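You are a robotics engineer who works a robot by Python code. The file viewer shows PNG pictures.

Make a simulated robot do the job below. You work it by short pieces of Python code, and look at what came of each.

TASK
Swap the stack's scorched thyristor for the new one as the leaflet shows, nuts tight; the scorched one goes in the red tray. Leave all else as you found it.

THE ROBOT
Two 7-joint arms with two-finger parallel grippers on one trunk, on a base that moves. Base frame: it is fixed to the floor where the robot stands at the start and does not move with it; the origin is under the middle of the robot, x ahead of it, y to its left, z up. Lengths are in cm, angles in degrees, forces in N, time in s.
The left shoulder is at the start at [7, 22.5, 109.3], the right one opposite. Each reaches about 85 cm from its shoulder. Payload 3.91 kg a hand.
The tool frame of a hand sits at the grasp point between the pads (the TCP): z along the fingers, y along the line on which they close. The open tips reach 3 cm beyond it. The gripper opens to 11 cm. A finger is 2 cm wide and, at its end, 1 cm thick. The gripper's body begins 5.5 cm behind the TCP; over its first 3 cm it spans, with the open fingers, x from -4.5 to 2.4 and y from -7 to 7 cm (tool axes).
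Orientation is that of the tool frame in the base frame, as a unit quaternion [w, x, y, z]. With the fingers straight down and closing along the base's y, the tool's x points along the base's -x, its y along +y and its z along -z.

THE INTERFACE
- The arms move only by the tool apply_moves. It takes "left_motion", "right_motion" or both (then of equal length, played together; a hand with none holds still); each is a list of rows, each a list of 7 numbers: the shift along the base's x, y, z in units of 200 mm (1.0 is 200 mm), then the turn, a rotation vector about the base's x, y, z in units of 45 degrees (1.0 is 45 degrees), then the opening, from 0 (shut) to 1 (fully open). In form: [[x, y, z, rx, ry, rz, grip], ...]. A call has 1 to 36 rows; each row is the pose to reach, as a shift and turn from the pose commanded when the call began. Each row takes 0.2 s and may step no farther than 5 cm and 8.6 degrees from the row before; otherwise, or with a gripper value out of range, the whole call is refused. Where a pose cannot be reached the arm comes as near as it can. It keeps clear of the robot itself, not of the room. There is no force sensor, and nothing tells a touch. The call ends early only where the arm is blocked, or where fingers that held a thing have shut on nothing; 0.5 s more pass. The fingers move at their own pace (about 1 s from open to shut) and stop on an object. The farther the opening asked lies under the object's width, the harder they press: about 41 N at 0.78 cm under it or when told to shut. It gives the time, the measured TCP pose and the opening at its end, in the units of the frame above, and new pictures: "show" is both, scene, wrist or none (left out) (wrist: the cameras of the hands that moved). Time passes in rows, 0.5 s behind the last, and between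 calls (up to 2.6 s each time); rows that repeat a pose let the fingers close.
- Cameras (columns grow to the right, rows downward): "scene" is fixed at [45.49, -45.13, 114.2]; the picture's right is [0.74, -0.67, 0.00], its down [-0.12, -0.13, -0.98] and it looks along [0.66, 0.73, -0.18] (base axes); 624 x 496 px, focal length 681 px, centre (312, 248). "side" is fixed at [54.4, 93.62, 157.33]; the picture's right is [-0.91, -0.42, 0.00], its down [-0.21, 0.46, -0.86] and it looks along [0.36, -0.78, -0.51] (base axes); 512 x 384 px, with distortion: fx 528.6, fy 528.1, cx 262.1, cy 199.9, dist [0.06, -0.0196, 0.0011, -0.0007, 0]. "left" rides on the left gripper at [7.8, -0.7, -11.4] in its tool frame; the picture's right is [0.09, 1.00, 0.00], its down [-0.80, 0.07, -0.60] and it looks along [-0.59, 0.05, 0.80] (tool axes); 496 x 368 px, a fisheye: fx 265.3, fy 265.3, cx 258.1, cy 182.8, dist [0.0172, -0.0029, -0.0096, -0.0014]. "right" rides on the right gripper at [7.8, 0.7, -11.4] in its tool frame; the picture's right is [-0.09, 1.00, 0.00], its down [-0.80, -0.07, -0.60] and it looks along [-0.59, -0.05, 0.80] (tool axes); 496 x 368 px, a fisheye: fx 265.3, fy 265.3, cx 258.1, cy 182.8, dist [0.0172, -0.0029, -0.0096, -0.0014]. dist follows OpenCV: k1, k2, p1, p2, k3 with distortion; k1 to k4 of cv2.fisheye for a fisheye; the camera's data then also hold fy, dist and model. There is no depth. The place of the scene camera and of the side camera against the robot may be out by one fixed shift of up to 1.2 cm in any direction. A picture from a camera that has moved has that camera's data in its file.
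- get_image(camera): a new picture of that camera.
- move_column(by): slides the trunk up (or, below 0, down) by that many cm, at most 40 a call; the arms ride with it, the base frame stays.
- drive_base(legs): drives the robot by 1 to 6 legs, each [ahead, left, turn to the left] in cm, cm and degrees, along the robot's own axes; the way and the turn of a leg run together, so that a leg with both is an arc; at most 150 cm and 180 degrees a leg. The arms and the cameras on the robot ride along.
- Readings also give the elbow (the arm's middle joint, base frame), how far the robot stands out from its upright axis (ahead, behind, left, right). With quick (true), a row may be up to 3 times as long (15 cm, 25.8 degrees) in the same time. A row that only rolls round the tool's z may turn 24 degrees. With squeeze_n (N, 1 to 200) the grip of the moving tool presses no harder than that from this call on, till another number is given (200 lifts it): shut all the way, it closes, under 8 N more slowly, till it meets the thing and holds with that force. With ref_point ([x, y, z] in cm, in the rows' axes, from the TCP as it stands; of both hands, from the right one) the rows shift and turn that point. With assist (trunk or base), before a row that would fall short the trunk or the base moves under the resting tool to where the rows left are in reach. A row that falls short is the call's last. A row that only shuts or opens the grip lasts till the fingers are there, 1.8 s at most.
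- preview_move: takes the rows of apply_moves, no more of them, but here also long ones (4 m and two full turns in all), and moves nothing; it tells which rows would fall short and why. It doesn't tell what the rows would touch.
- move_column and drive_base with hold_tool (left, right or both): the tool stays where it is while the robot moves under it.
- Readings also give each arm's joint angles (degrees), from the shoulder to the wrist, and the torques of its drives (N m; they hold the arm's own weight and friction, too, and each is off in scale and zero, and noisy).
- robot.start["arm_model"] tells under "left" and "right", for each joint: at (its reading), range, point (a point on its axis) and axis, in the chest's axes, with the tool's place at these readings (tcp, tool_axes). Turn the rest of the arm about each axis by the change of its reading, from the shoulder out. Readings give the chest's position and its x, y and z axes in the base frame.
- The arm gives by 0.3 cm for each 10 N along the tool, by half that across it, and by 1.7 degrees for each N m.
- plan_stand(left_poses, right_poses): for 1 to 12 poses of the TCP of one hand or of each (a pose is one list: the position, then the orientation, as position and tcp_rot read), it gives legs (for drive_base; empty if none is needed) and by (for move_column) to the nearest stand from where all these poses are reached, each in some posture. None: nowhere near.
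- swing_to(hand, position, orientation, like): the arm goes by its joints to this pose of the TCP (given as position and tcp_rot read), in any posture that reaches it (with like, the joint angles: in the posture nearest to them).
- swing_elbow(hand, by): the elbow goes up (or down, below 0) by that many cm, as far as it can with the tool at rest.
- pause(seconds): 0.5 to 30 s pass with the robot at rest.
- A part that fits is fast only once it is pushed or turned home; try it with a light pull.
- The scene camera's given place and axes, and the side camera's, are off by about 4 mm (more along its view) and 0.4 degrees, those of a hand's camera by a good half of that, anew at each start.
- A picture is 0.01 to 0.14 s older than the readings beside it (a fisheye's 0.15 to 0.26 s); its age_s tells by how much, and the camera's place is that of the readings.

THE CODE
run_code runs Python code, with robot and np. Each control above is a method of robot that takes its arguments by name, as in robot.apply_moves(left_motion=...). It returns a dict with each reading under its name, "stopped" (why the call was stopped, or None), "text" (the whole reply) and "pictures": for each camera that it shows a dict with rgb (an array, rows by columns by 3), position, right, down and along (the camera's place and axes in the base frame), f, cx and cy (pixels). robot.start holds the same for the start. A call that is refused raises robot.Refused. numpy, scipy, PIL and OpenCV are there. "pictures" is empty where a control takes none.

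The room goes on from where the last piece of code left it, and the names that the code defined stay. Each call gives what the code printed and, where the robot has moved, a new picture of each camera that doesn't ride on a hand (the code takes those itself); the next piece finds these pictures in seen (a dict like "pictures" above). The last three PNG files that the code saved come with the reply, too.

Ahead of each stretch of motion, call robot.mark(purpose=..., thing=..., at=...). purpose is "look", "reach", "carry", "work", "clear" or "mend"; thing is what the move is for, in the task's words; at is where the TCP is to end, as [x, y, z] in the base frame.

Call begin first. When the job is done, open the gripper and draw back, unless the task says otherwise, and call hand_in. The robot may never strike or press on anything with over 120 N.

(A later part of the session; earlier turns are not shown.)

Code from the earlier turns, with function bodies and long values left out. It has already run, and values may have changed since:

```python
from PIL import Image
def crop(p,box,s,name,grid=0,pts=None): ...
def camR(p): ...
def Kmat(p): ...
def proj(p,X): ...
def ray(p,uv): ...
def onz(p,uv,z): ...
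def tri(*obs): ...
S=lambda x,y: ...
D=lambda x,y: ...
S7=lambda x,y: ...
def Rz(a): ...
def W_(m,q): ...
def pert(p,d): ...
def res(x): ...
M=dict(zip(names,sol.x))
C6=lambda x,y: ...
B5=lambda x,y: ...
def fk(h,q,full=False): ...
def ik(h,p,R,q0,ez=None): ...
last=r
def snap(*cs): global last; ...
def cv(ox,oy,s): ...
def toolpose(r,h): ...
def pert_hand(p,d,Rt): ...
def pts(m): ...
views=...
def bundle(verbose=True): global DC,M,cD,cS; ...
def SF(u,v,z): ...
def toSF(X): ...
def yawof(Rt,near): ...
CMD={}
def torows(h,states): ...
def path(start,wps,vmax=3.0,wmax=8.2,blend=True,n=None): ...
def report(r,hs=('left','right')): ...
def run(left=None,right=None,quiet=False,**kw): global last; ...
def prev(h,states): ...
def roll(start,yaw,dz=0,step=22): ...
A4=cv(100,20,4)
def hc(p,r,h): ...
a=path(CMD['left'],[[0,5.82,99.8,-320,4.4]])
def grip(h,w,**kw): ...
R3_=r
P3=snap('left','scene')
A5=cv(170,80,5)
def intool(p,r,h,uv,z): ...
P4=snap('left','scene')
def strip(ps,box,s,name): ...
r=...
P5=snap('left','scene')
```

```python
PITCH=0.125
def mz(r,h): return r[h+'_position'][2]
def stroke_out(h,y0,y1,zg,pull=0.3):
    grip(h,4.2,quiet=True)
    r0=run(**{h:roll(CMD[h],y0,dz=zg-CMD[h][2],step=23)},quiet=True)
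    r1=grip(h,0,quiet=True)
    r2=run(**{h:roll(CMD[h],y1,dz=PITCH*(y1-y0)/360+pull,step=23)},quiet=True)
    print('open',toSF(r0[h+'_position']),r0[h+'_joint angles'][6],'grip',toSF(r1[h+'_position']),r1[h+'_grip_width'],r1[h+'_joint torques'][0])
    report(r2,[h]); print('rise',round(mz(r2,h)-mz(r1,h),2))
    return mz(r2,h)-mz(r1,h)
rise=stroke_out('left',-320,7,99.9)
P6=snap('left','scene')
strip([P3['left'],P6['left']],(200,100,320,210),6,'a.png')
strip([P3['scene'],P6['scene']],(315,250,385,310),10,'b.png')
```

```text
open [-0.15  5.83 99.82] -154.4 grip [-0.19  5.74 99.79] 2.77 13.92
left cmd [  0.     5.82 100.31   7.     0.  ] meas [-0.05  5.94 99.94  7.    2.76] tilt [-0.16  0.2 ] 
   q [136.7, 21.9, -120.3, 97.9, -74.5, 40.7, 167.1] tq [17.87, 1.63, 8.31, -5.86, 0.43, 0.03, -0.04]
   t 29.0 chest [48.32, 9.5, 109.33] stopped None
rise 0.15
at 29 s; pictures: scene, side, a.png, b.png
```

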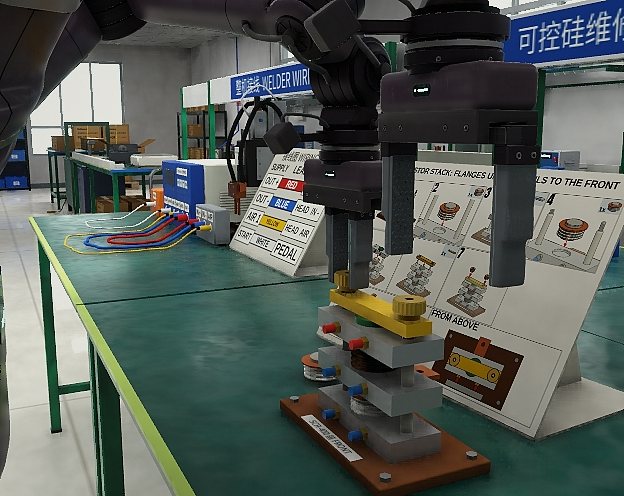

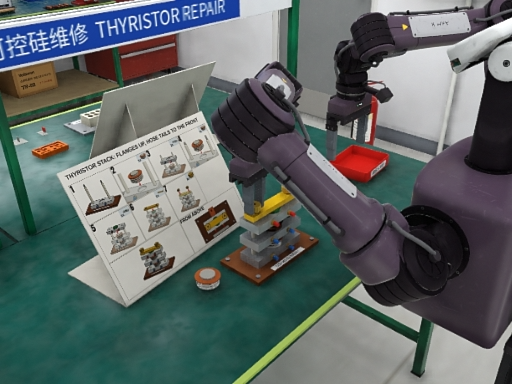

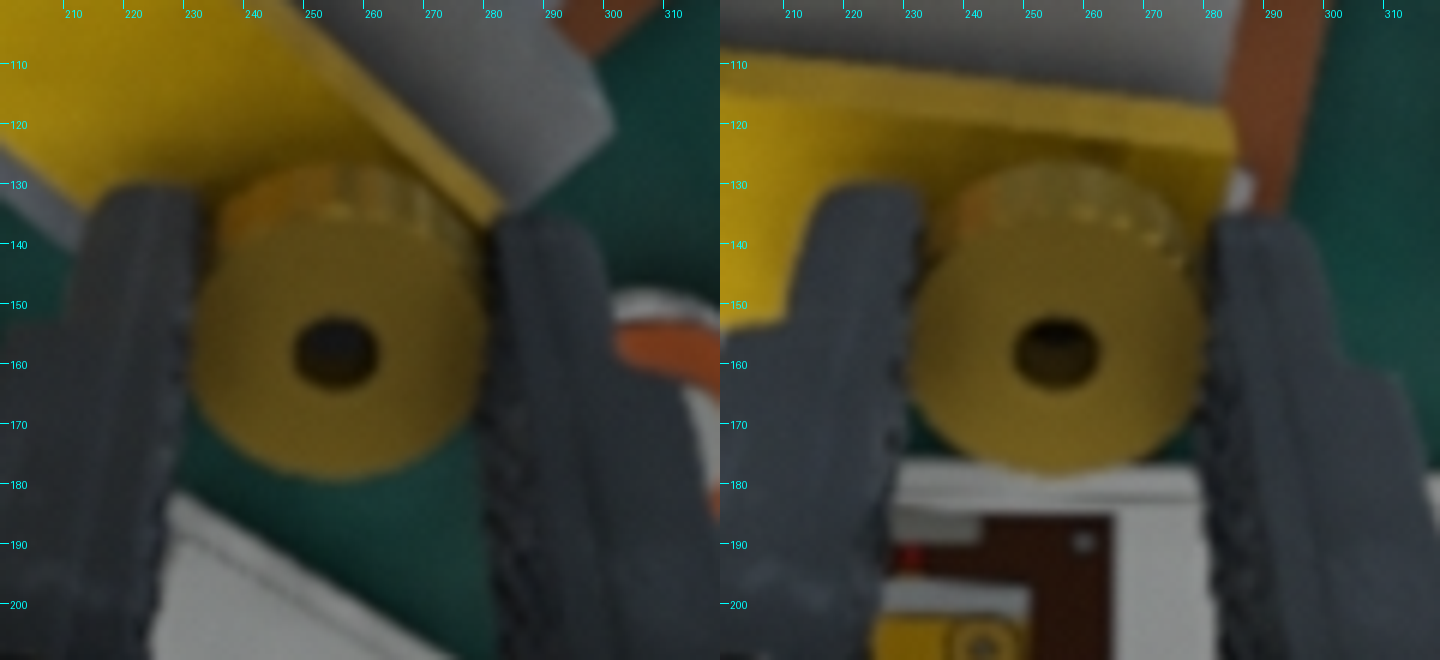

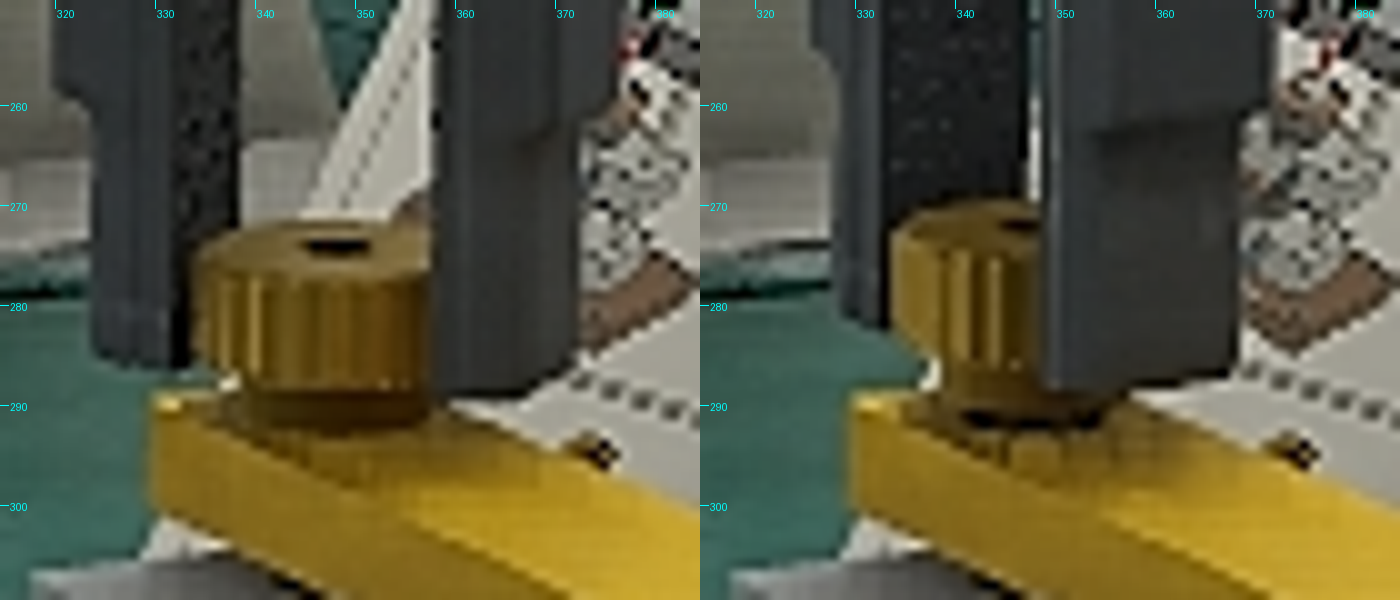

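```python
nL=2
for k in range(3):
    rise=stroke_out('left',-325,7,99.8+0.114*nL); nL+=1
    if rise>0.28 or last['left_joint torques'][0]<16: break
print(nL)
P6=snap('left','scene')
strip([P3['left'],P6['left']],(200,100,320,210),6,'a.png')
strip([P3['scene'],P6['scene']],(315,250,385,310),10,'b.png')
```

```text
open [-0.09  5.87 99.92] -158.0 grip [-0.06  5.86 99.91] 2.75 13.75
left cmd [  0.     5.82 100.44   7.     0.  ] meas [ -0.17   5.9  100.09   6.89   2.75] tilt [-0.14  0.09] 
   q [135.5, 22.4, -118.6, 97.4, -76.4, 39.9, 166.1] tq [18.1, 1.28, 8.37, -6.32, 0.34, 0.05, -0.06]
   t 38.6 chest [48.25, 9.42, 109.36] stopped None
rise 0.18
open [  0.     5.82 100.11] -159.2 grip [  0.     5.85 100.16] 2.76 13.96
left cmd [  0.     5.82 100.56   7.     0.  ] meas [ -0.12   5.9  100.22   7.12   2.76] tilt [-0.11 -0.02] 
   q [136.4, 22.1, -119.5, 97.6, -75.5, 40.5, 166.5] tq [18.29, 1.28, 8.32, -5.83, 0.61, 0.04, -0.06]
   t 48.3 chest [48.35, 9.42, 109.27] stopped None
rise 0.06
open [ -0.04   5.78 100.16] -158.5 grip [ -0.06   5.76 100.13] 2.75 14.93
left cmd [  0.     5.82 100.67   7.     0.  ] meas [ -0.1    5.86 100.64   7.12   2.75] tilt [-0.25  0.06] 
   q [138.1, 21.2, -121.3, 97.3, -74.0, 42.3, 166.8] tq [15.97, 1.2, 6.42, -4.98, 0.35, -0.17, -0.14]
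   t 58.5 chest [48.15, 9.46, 109.31] stopped None
rise 0.51
5
at 58 s; pictures: scene, side, a.png, b.png
```

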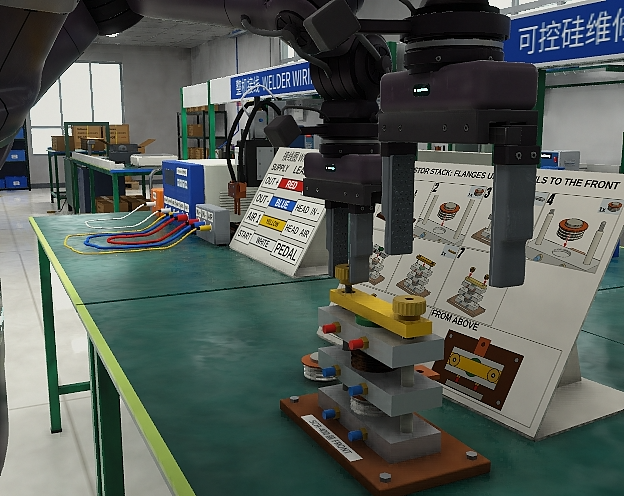

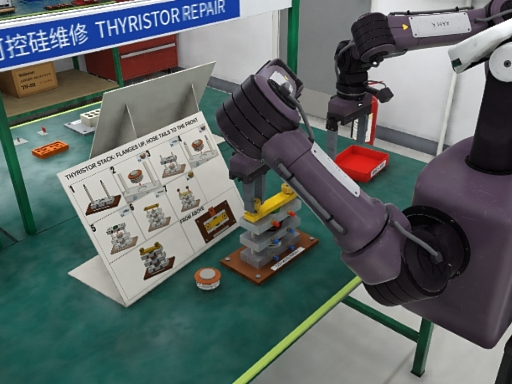

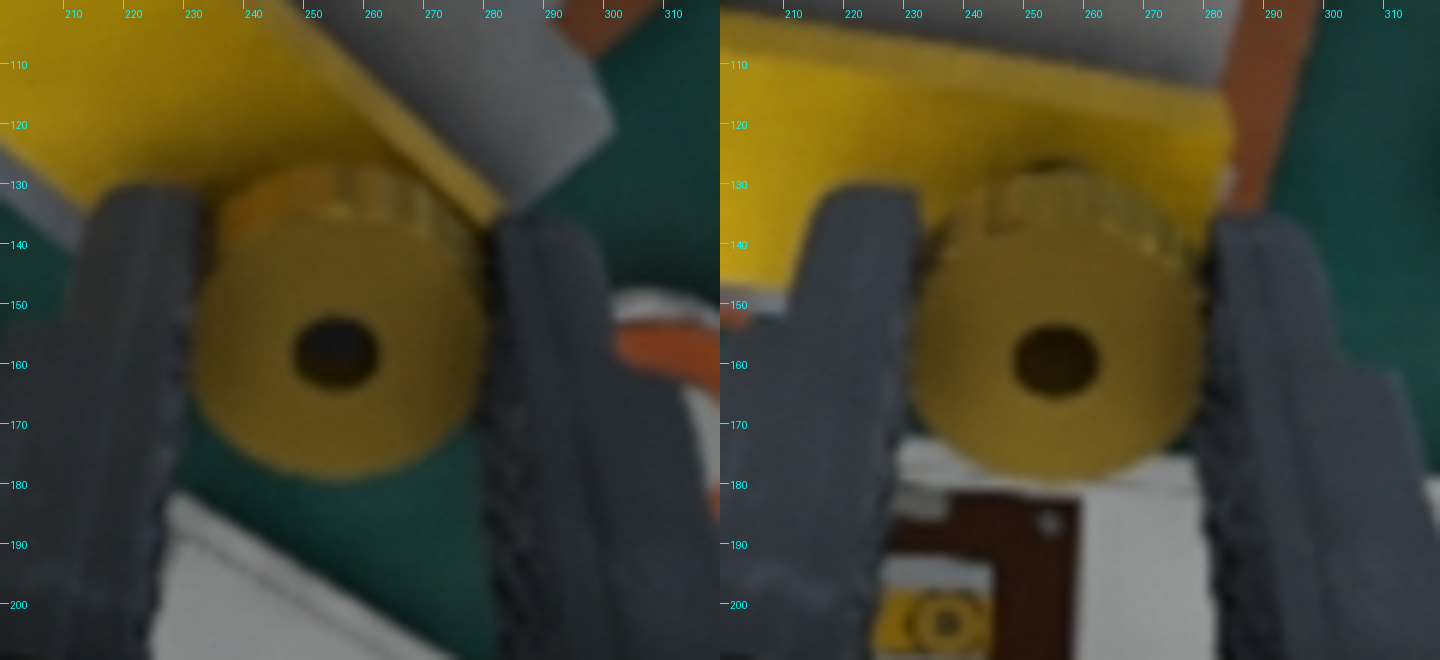

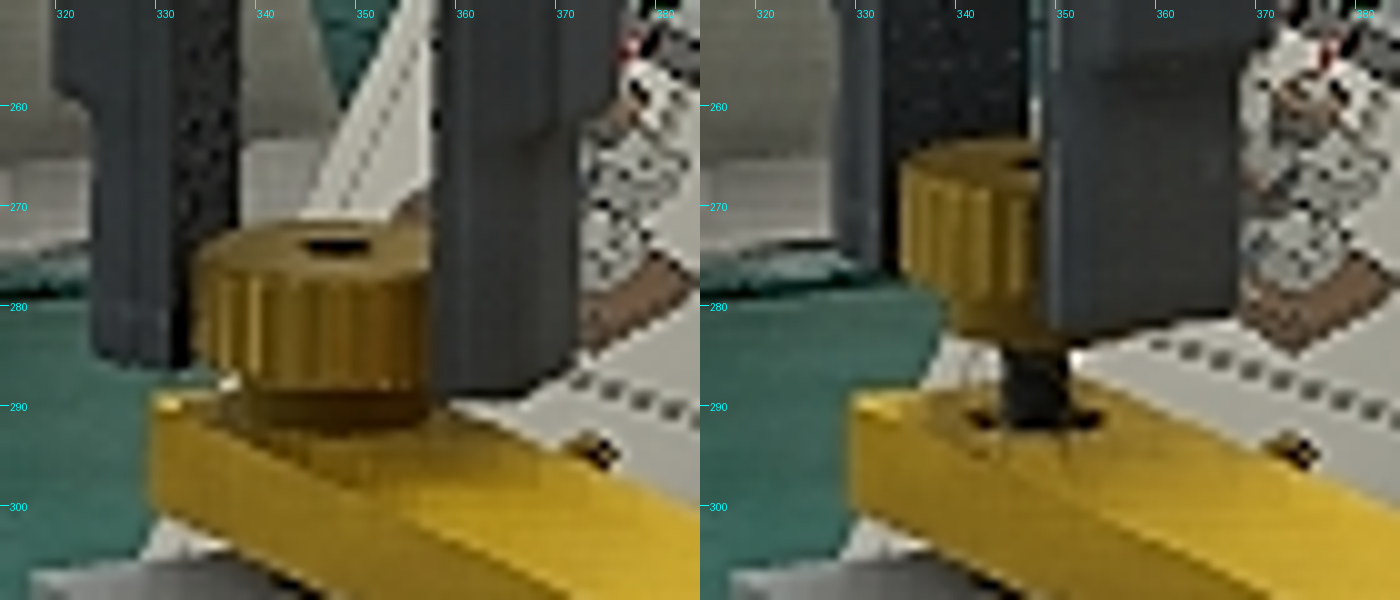

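```python
def smooth(start,wps,vmax=3.0,wmax=8.0,rad=3.0):
    # rounds the corners of a polyline
    W=np.array([start]+list(wps),float); out=[]
    for i in range(1,len(W)-1):
        a,b,c=W[i-1],W[i],W[i+1]
        la,lc=np.linalg.norm((a-b)[:3]),np.linalg.norm((c-b)[:3]); d=min(rad,la*.45,lc*.45)
        p0=b+(a-b)*d/la; p2=b+(c-b)*d/lc
        for t in np.linspace(0,1,6): out.append((1-t)**2*p0+2*t*(1-t)*b+t*t*p2)
    return path(start,out+[W[-1]],vmax,wmax)
robot.mark(purpose='carry',thing='left nut',at=list(SF(-9,19,85.7)))
a=smooth(CMD['left'],[[0,5.82,104.5,7,0],[-9,19,103,0,0],[-9,19,86.3,0,0]],rad=2.5)
R7_=run(left=a)
P7=snap('left','scene')
crop(P7['scene'],(170,300,340,410),7,'a.png',10)
crop(P7['scene'],(315,250,385,310),10,'b.png',10)
crop(P7['left'],(100,20,440,230),3,'c.png',10)
```

```text
left cmd [-9.  19.  86.3  0.   0. ] meas [-9.18 19.24 86.27 -0.04  2.75] tilt [-0.11 -0.02] 
   q [131.9, 53.6, -131.5, 126.7, -71.3, 15.2, 156.9] tq [11.7, -4.8, 6.89, -2.13, 0.16, 0.17, -0.06]
   t 62.2 chest [48.24, 9.54, 109.18] stopped None
at 62 s; pictures: scene, side, a.png, b.png, c.png
```

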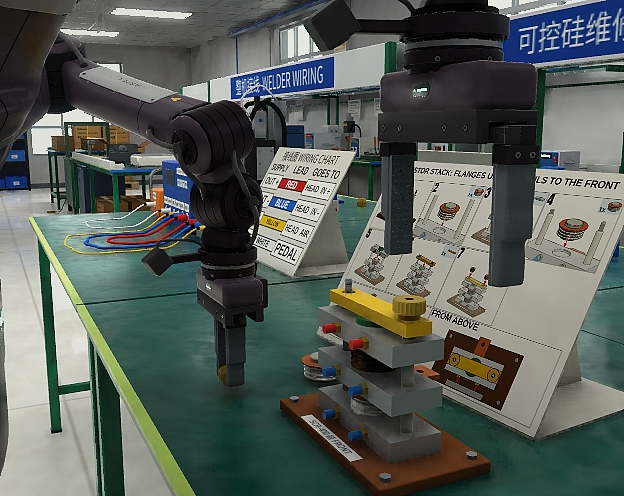

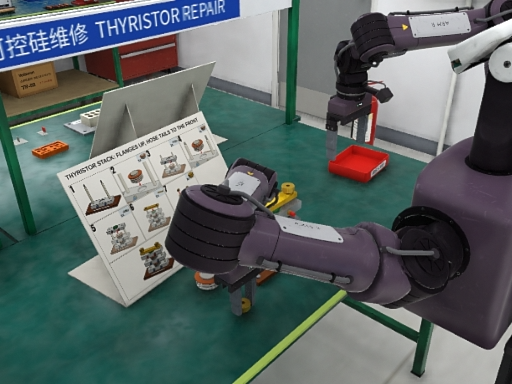

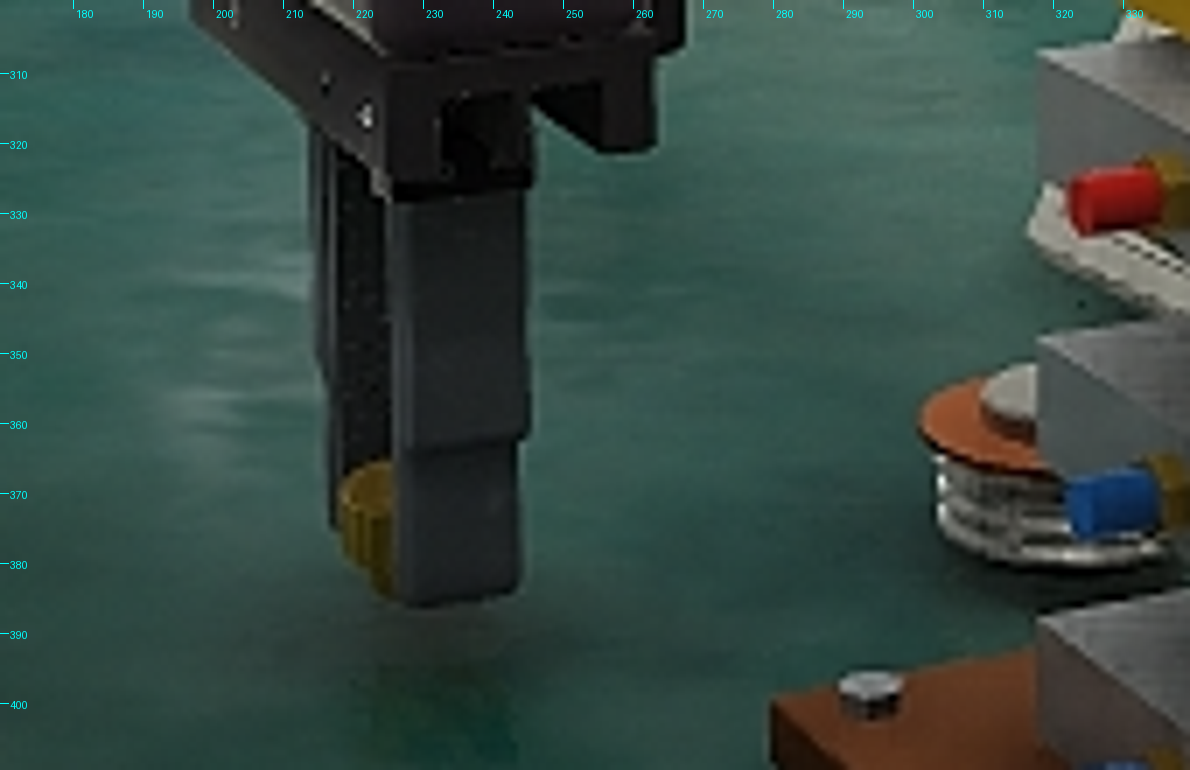

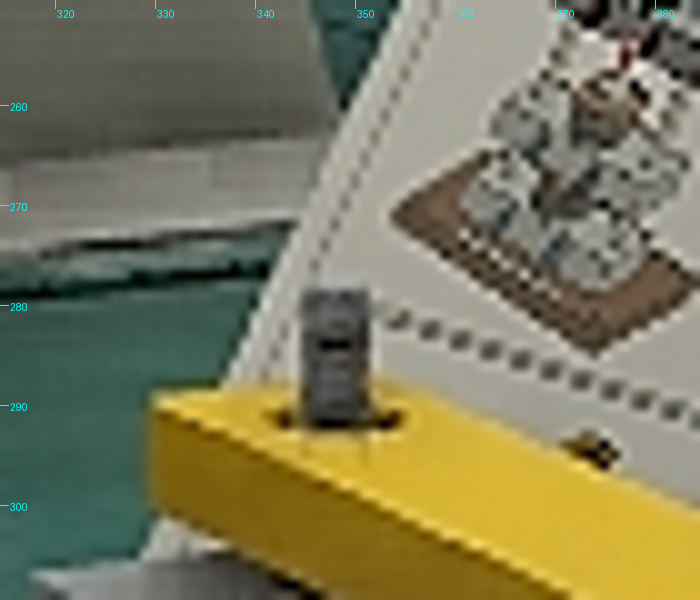

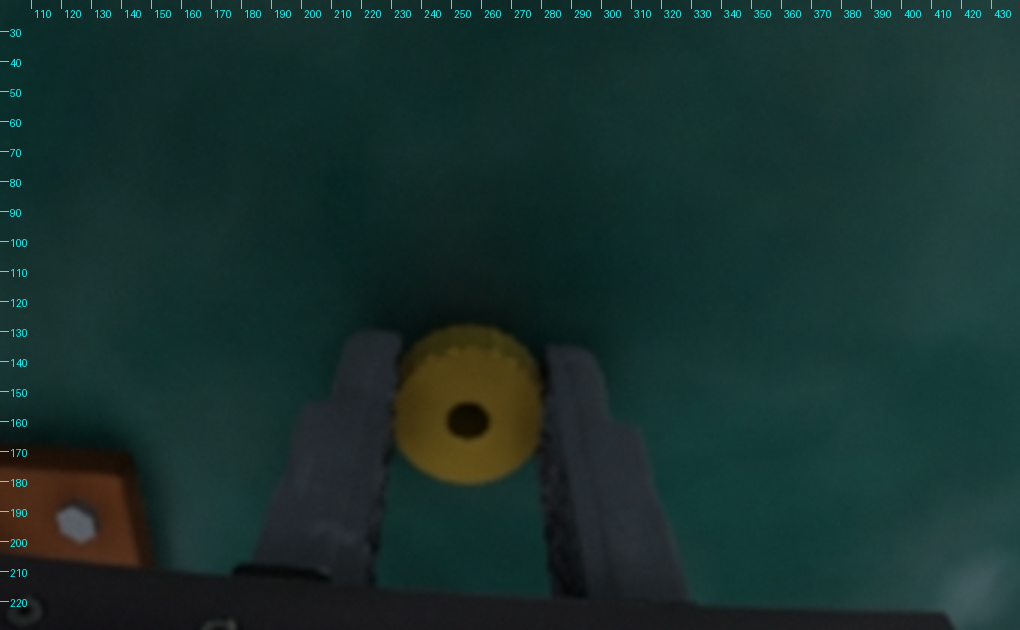

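```python
def go(h,s,**kw):
    pk={k:kw.pop(k) for k in('vmax','wmax','n') if k in kw}
    return run(**{h:path(CMD[h],[s],**pk)},**kw)
def force(r,r0,h):
    # change of the outer force on the hand (chest axes) from the change of joint torques
    q=np.array(r[h+'_joint angles']); T,RR=fk(h,q); J=[]
    for i in range(7):
        d=q.copy(); d[i]+=.01; J.append((fk(h,d)[0]-T)/100/np.radians(.01))
    dt=np.array(r[h+'_joint torques'])-np.array(r0[h+'_joint torques'])
    w=1/np.array([.4,.4,.25,.25,.1,.1,.1])
    return -np.linalg.lstsq(np.array(J)*w[:,None],dt*w,rcond=None)[0]
r=go('left',[-9,19,85.55,0,0],n=2); print(force(r,R7_,'left'))
```

```text
left cmd [-9.   19.   85.55  0.    0.  ] meas [-9.09 19.09 85.4  -0.04  2.75] tilt [-0.23 -0.03] 
   q [130.6, 53.4, -131.7, 126.5, -70.5, 14.1, 157.0] tq [12.65, -4.11, 6.82, -1.87, 0.18, 0.04, -0.07]
   t 62.9 chest [48.25, 9.54, 109.18] stopped None
[-0.2  -0.18 -0.59]
at 63 s; pictures: scene, side
```

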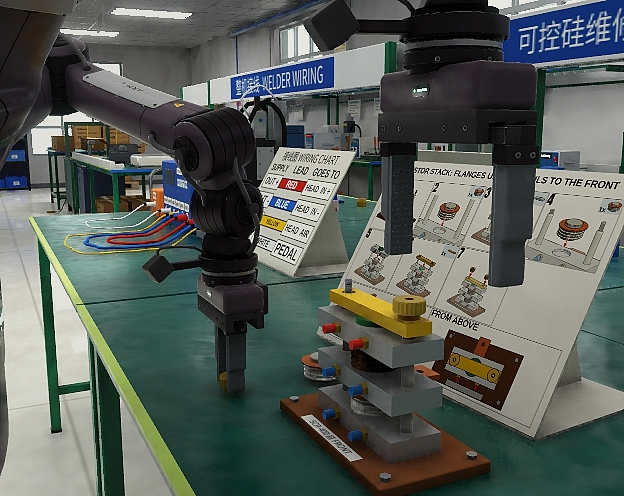

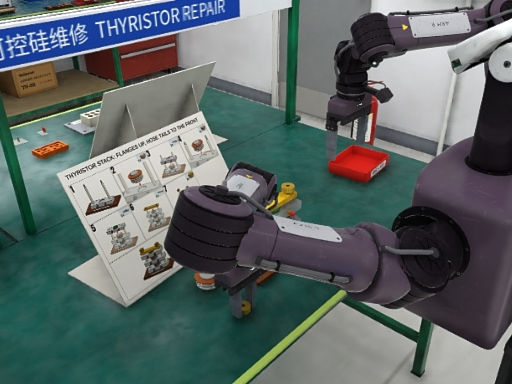

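```python
ra=r; Pa=snap('left','scene')
r=go('left',[-9,19,85.33,0,0],n=1); print(force(r,R7_,'left'),force(r,ra,'left'))
Pb=snap('left','scene')
strip([P7['scene'],Pa['scene'],Pb['scene']],(205,350,255,410),10,'a.png')
```

```text
left cmd [-9.   19.   85.33  0.    0.  ] meas [-9.11 19.08 85.36 -0.04  2.75] tilt [-0.11 -0.02] 
   q [130.5, 53.4, -131.8, 126.5, -70.5, 13.9, 157.1] tq [10.63, -4.65, 6.02, -1.23, 0.28, 0.1, -0.03]
   t 63.3 chest [48.22, 9.54, 109.19] stopped None
[0.06 0.54 4.1 ] [0.27 0.72 4.69]
at 63 s; pictures: scene, side, a.png
```

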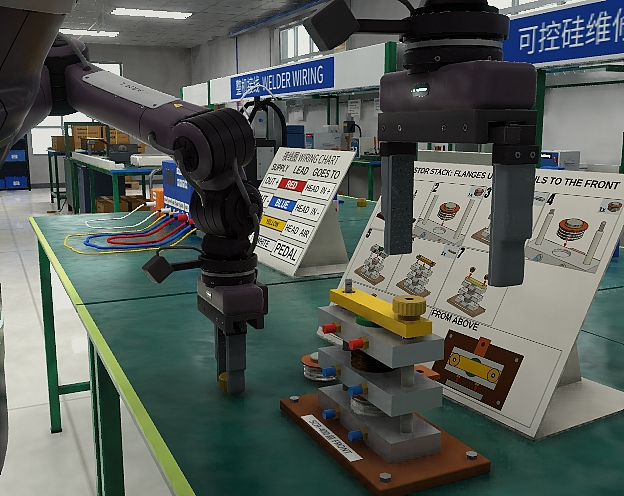

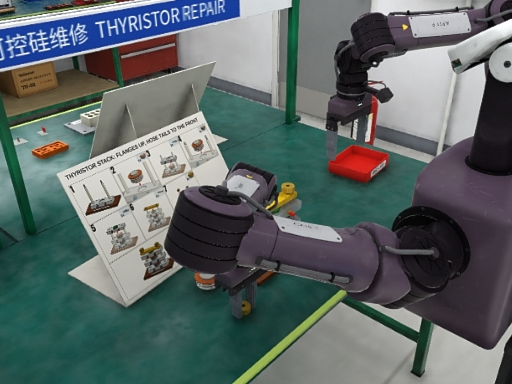

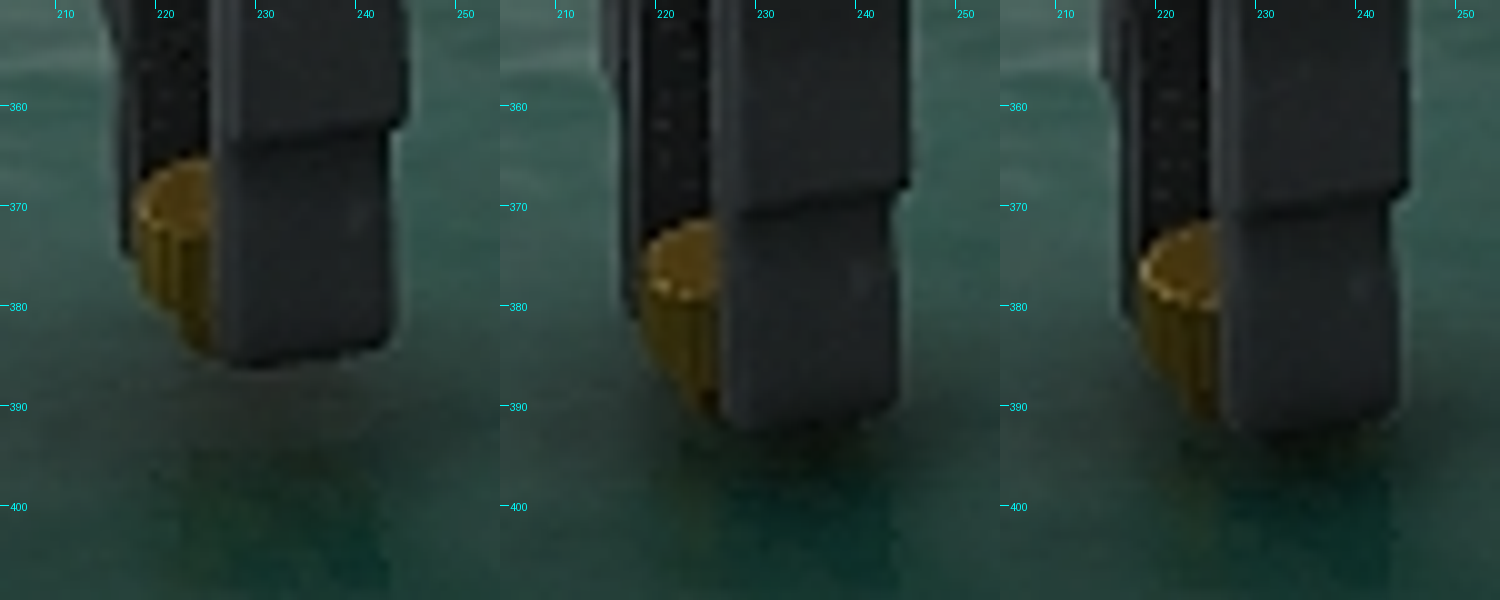

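```python
ZT=81.95
robot.mark(purpose='clear',thing='left nut',at=list(SF(-6,19,103)))
grip('left',4.6,quiet=True); PnutL=snap('left'); RnutL=last
run(left=smooth(CMD['left'],[[-9,19,89,0,4.6],[-6,19,103,-90,5.0]],rad=1.5))
robot.mark(purpose='reach',thing='right nut',at=list(SF(0,-5.67,99.75)))
R8=go('right',[-0.05,-5.67,102.5,0,4.6])
P8=snap('left','right','scene')
crop(P8['right'],(100,20,440,230),4,'a.png',10)
crop(P8['scene'],(310,220,470,350),7,'b.png',10)
crop(P8['left'],(0,0,496,240),3,'c.png',20)
```

```text
left cmd [ -6.  19. 103. -90.   5.] meas [ -6.11  19.01 103.05 -90.07   4.86] tilt [-0.23 -0.12] 
   q [155.3, 42.3, -133.0, 113.6, -80.5, 42.9, 56.9] tq [10.93, -5.27, 5.83, -4.97, 0.19, 0.02, -0.13]
   t 67.5 chest [48.22, 9.53, 109.2] stopped None
right cmd [ -0.05  -5.67 102.5    0.     4.6 ] meas [ -0.02  -5.65 102.53  -0.15   4.6 ] tilt [-0.26  0.19] 
   q [138.2, 7.3, -118.4, 87.7, -71.7, 48.4, 166.3] tq [15.3, 2.63, 4.15, -5.4, 0.02, -0.07, -0.07]
   t 70.1 chest [48.38, 9.58, 109.19] stopped None
at 70 s; pictures: scene, side, a.png, b.png, c.png
```

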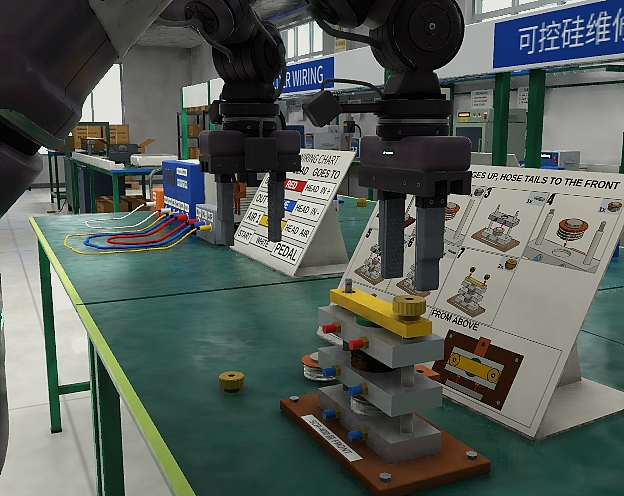

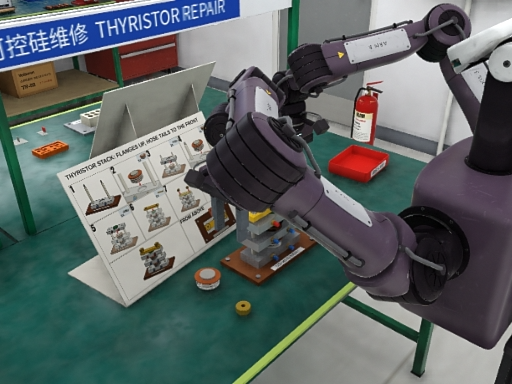

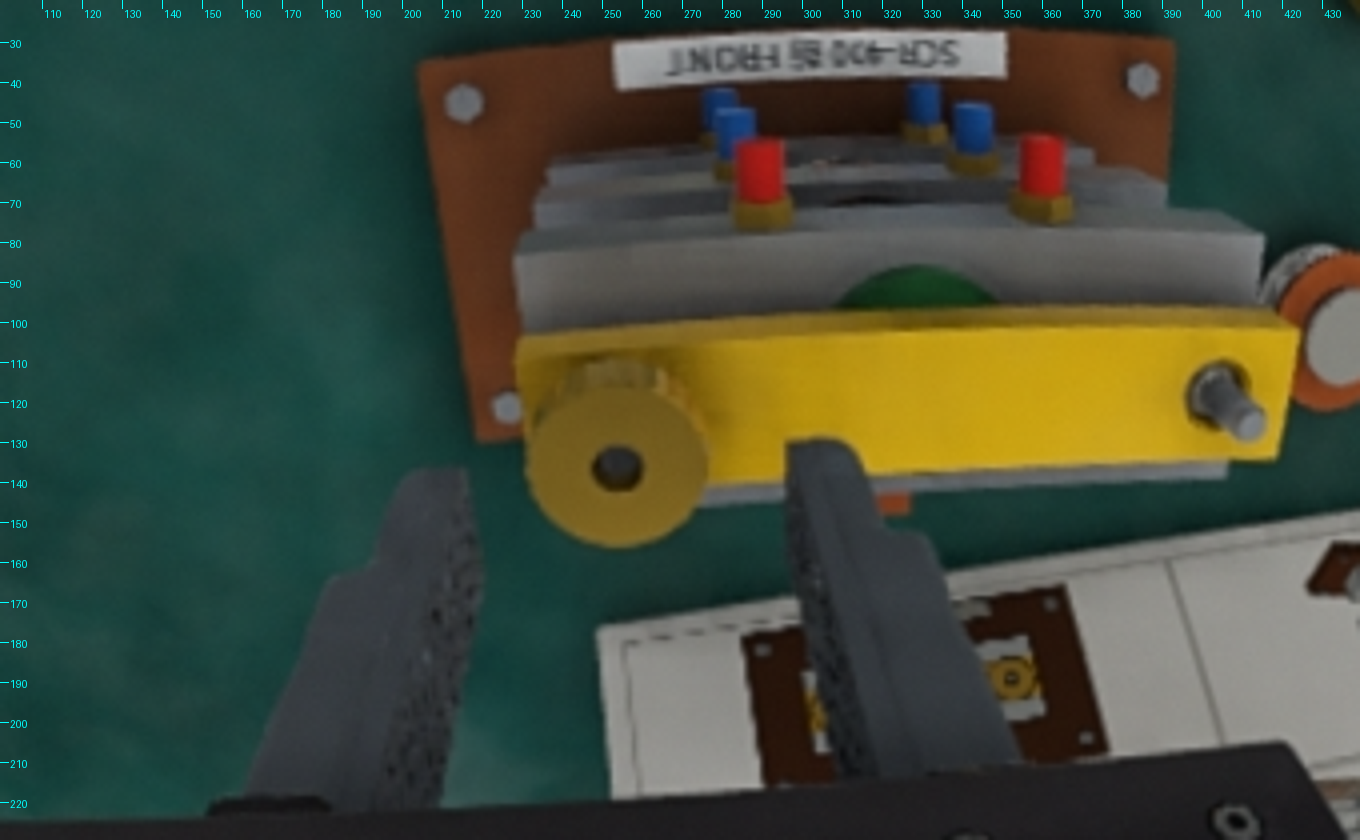

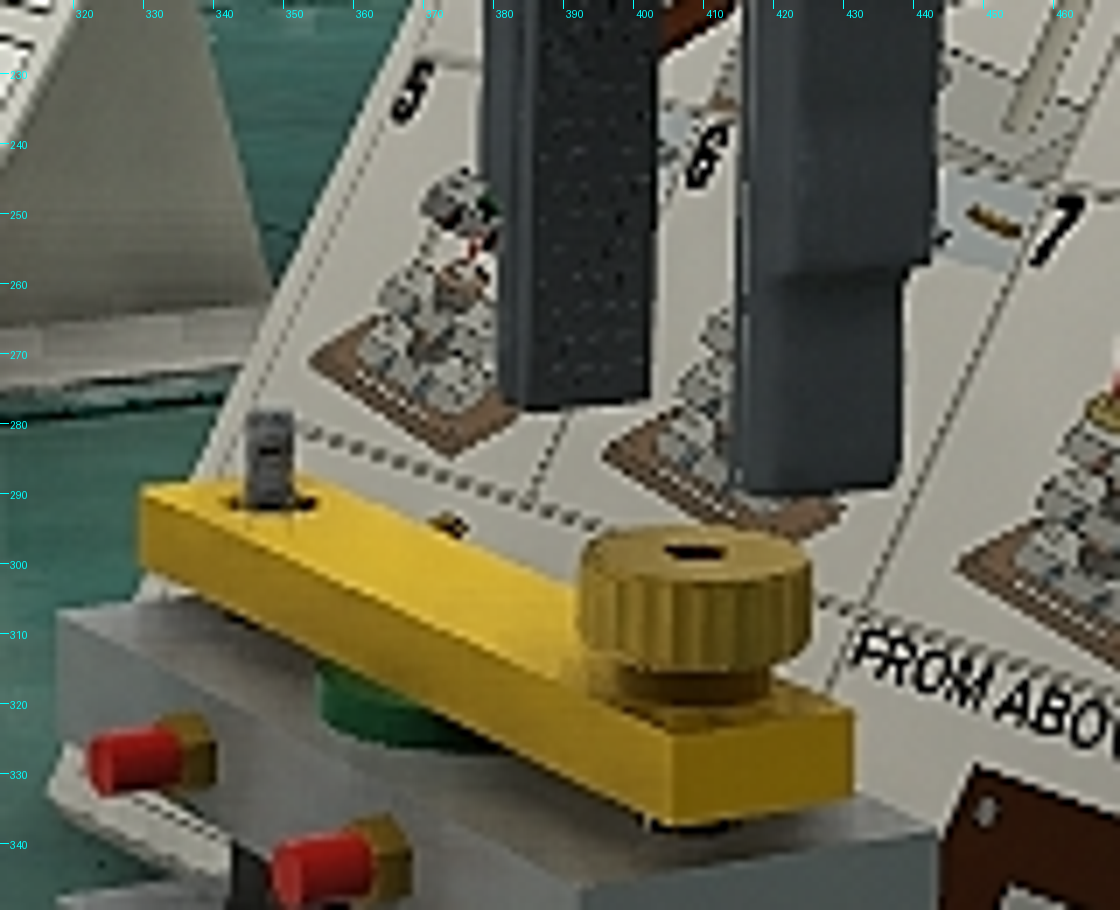

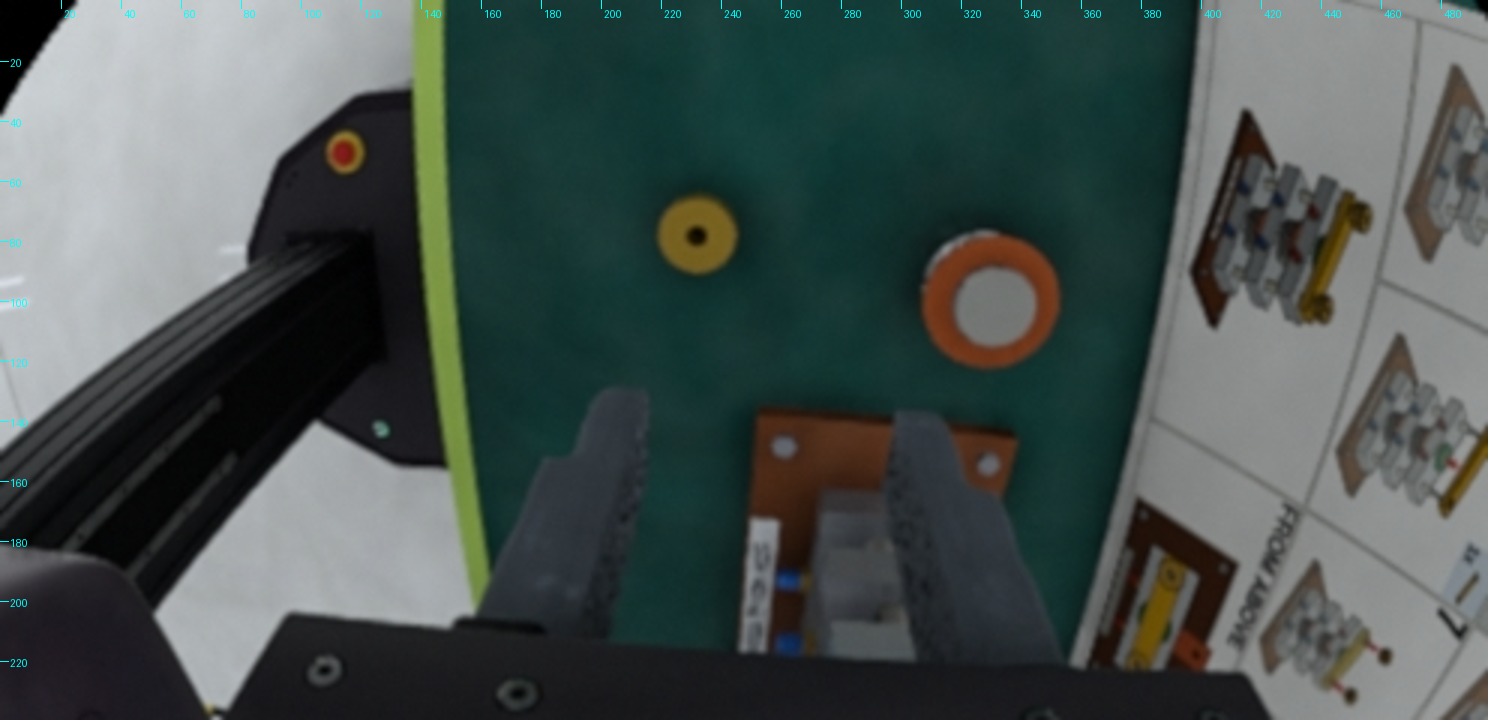

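```python
B7=cv(310,220,7)
views.append(('right',P8['right'],R8,{'nutR':A4(618,468),'boltFR':A4(463,103),'boltFL':A4(1143,79),'boltBR':A4(508,408),'plFR':A4(418,65),'plFL':A4(1175,42),'plBR':A4(476,444),'topFRt':A4(514,259),'topFLt':A4(1264,235),'topBLt':A4(1227,477),'barFLt':A4(1299,328),'barBLt':A4(1277,460),'barFRt':A4(515,361)},[('right',1,-1,A4(466,470)),('right',-1,-1,A4(485,567)),('right',1,1,A4(787,442))]))
views.append(('scene',P8['scene'],R8,{},[('right',1,1,B7(532,410)),('right',-1,1,B7(650,399)),('right',1,-1,B7(733,484))]))
bundle()
print(toSF(W_(M,pts(M)['nutL'])),toSF(W_(M,pts(M)['nutR'])),intool(P8['right'],R8,'right',A4(618,468),M['zn']))
```

```text
scene 0.26711933050240405 [ 1.4  0.2  0.8  0.5 -0.1 -0.3  1.7 -0.1  0.7 -0.1  0.7  0.2]
side 0.2427622714115089 []
left 0.33124639784774007 [-0.8  1.6 -1.1  1.  -2.3  0.3 -2.4  3.8]
right 0.32751406935771793 [ 1.4 -1.   1.1 -1.1 -0.8 -1.  -1.2 -1.3]
left 0.23969667828979918 [ 2.9 -1.2  1.2 -2.3  0.6 -0.9]
scene  [-0.5  0.5  0.5  1.  -0.2  0.2 -1.2 -0.4 -2.2 -0.8]
right 0.3171070587621859 [ 0.   0.6  0.2  2.7 -2.6  1.4]
scene  [ 0.9 -0.3  0.9 -0.5 -0.3 -0.6]
{'x': 94.97, 'y': -0.02, 'yaw': -16.67, 'zp': 83.19, 'hs': 5.81, 'L': 7.53, 'W': 2.79, 't': 2.01, 'pitch': 4.62, 'bL': 7.54, 'bW': 1.4, 'zb1': 96.26, 'zb0': 95.06, 'zn': 98.13, 'pL': 10.97, 'pW': 5.96, 'pt': 1.08, 'bx': 4.71, 'by': 9.74, 'bz': 0.43, 'fw': 0.93, 'tz': 2.86}
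{'scene': array([ 0.19,  0.48, -0.65,  0.26, -0.03, -0.46]), 'side': array([-0.18,  0.13, -0.44, -0.19,  0.17,  0.03]), 'left': array([ 0.  ,  0.06,  0.04, -0.05,  0.03,  0.05]), 'right': array([-0.18, -0.04,  0.24, -0.22,  0.07, -0.13])} [ 0.    0.27 -0.49]
sd [0.04 0.03 0.1  0.12]
[-0.03  5.91 98.13] [-0.01 -5.71 98.13] [ 0.02 -0.13  4.4 ]
at 70 s; pictures: none, as the robot has not moved
```

```python
go('right',[-0.05,-5.73,99.72,0,4.2])
R9=grip('right',0,squeeze_n=45); P9=snap('right','scene')
robot.mark(purpose='work',thing='right nut',at=list(SF(0,-5.73,100.6)))
a=roll(CMD['right'],15,step=8)[:-1]; a+=roll(a[-1],328,dz=0.12,step=23)
r=run(right=a); P10=snap('right','scene')
strip([P9['right'],P10['right']],(200,100,320,210),6,'a.png')
strip([P9['scene'],P10['scene']],(375,275,445,345),10,'b.png')
```

```text
right cmd [-0.05 -5.73 99.72  0.    4.2 ] meas [-0.11 -5.55 99.88 -0.15  4.31] tilt [-0.26  0.19] 
   q [135.9, 7.9, -119.1, 90.1, -68.5, 45.4, 169.2] tq [14.82, 1.74, 4.05, -5.29, 0.06, -0.05, -0.13]
   t 71.3 chest [48.37, 9.59, 109.15] stopped None
right cmd [-0.05 -5.73 99.72  0.    0.  ] meas [-0.19 -5.71 99.77 -0.26  2.81] tilt [-0.36  0.06] 
   q [135.8, 7.8, -119.2, 90.0, -68.6, 45.5, 169.1] tq [15.49, 2.0, 4.06, -6.57, 0.21, -0.46, -0.12]
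   t 72.3 chest [48.33, 9.58, 109.14] stopped None
right cmd [ -0.05  -5.73  99.84 328.     0.  ] meas [ -0.06  -5.59  99.92 327.83   2.76] tilt [0.02 0.11] 
   q [147.9, 1.9, -134.7, 94.9, -42.8, 54.3, -145.1] tq [14.56, 2.55, 2.18, -5.62, -0.01, 0.49, -0.14]
   t 76.5 chest [48.36, 9.56, 109.1] stopped None
at 76 s; pictures: scene, side, a.png, b.png
```

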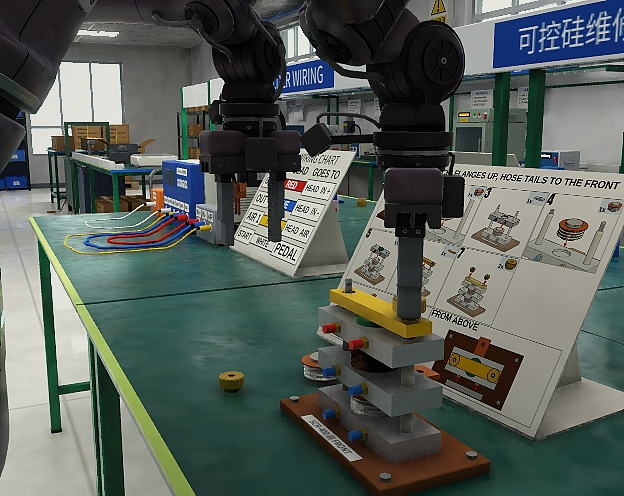

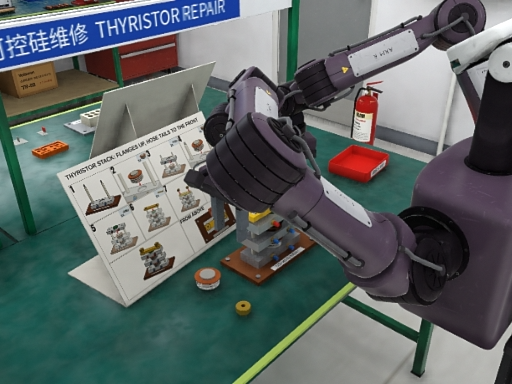

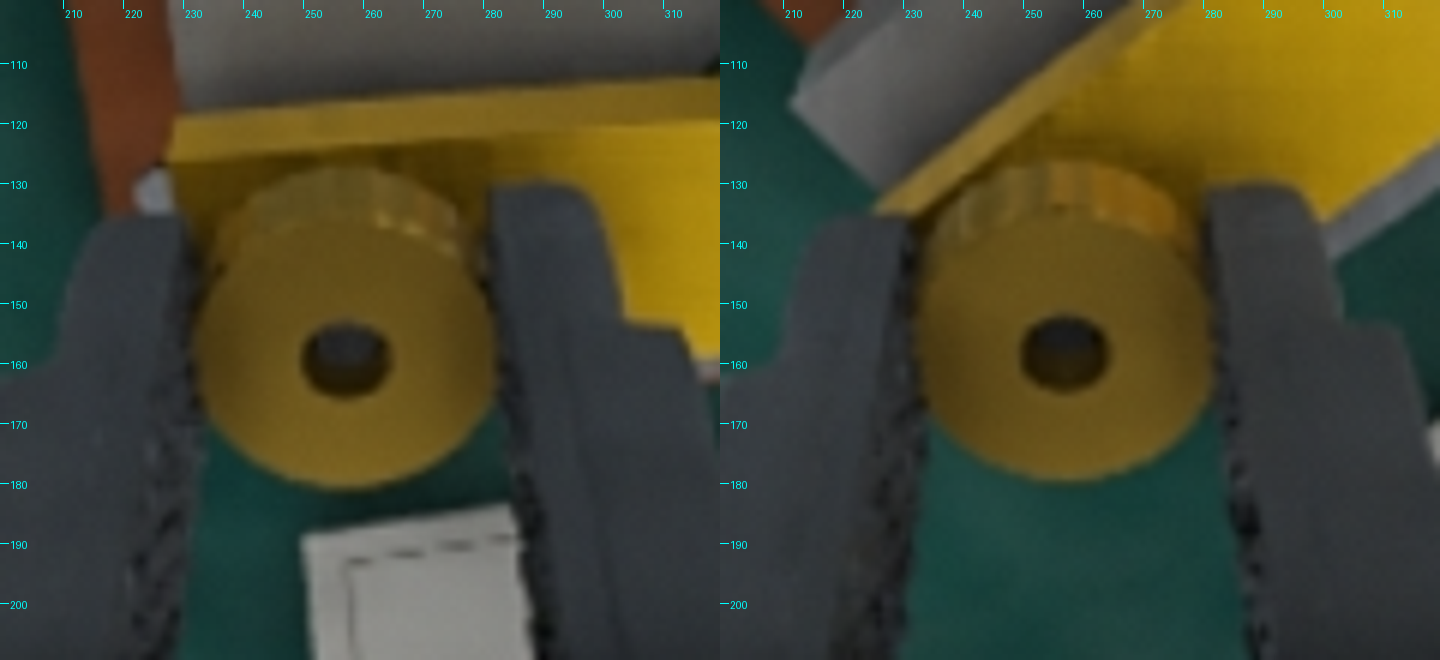

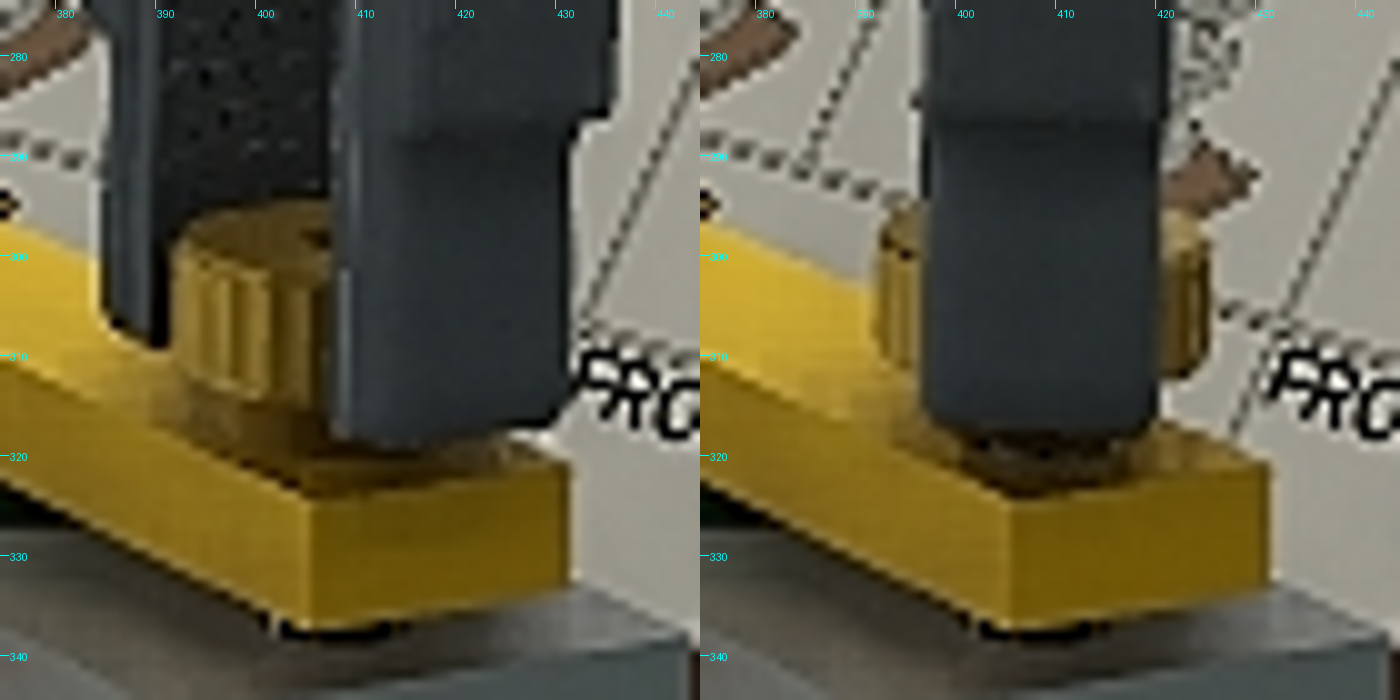

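```python
nR=1
for k in range(4):
    rise=stroke_out('right',14,344,99.72+0.114*nR,pull=0.3 if nR>=3 else 0.25); nR+=1
    if rise>0.3: break
print(nR)
P11=snap('right','scene'); R11=last
strip([P9['right'],P11['right']],(200,100,320,210),6,'a.png')
strip([P9['scene'],P11['scene']],(375,275,445,345),10,'b.png')
```

```text
open [-0.07 -5.6  99.93] 153.5 grip [ 0.01 -5.53 99.86] 2.83 15.9
right cmd [ -0.05  -5.73 100.2  344.     0.  ] meas [ -0.09  -5.7  100.01 344.24   2.83] tilt [-0.34 -0.12] 
   q [150.0, 0.3, -137.6, 95.5, -37.3, 55.8, -158.2] tq [16.98, 3.9, 2.39, -8.12, 0.0, 0.34, -0.13]
   t 85.7 chest [48.43, 9.63, 109.32] stopped None
rise 0.15
open [-0.09 -5.64 99.96] 153.4 grip [-0.13 -5.64 99.98] 2.81 14.84
right cmd [ -0.05  -5.73 100.31 344.     0.  ] meas [ -0.01  -5.57 100.13 344.24   2.81] tilt [-0.35  0.23] 
   q [150.1, 0.5, -137.7, 95.5, -37.1, 55.8, -158.2] tq [17.3, 4.73, 1.43, -8.8, -0.21, -0.36, -0.14]
   t 95.4 chest [48.26, 9.57, 109.29] stopped None
rise 0.15
open [  0.01  -5.72 100.05] 153.3 grip [  0.01  -5.73 100.09] 2.81 15.71
right cmd [ -0.05  -5.73 100.48 344.     0.  ] meas [  0.01  -5.73 100.19 343.99   2.81] tilt [-0.12  0.11] 
   q [150.2, 0.6, -137.4, 95.5, -37.6, 55.8, -158.3] tq [17.97, 4.44, 2.27, -8.59, -0.01, 0.39, -0.16]
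   t 104.8 chest [48.39, 9.64, 109.27] stopped None
rise 0.1
open [  0.08  -5.61 100.25] 153.2 grip [ -0.04  -5.68 100.21] 2.82 15.81
right cmd [ -0.05  -5.73 100.59 344.     0.  ] meas [ -0.04  -5.61 100.57 344.13   2.82] tilt [-0.12  0.11] 
   q [150.4, 0.3, -137.5, 94.9, -37.6, 56.5, -158.5] tq [14.51, 3.58, 2.01, -6.72, 0.0, -0.1, -0.07]
   t 115.1 chest [48.24, 9.48, 109.29] stopped None
rise 0.36
5
at 115 s; pictures: scene, side, a.png, b.png
```

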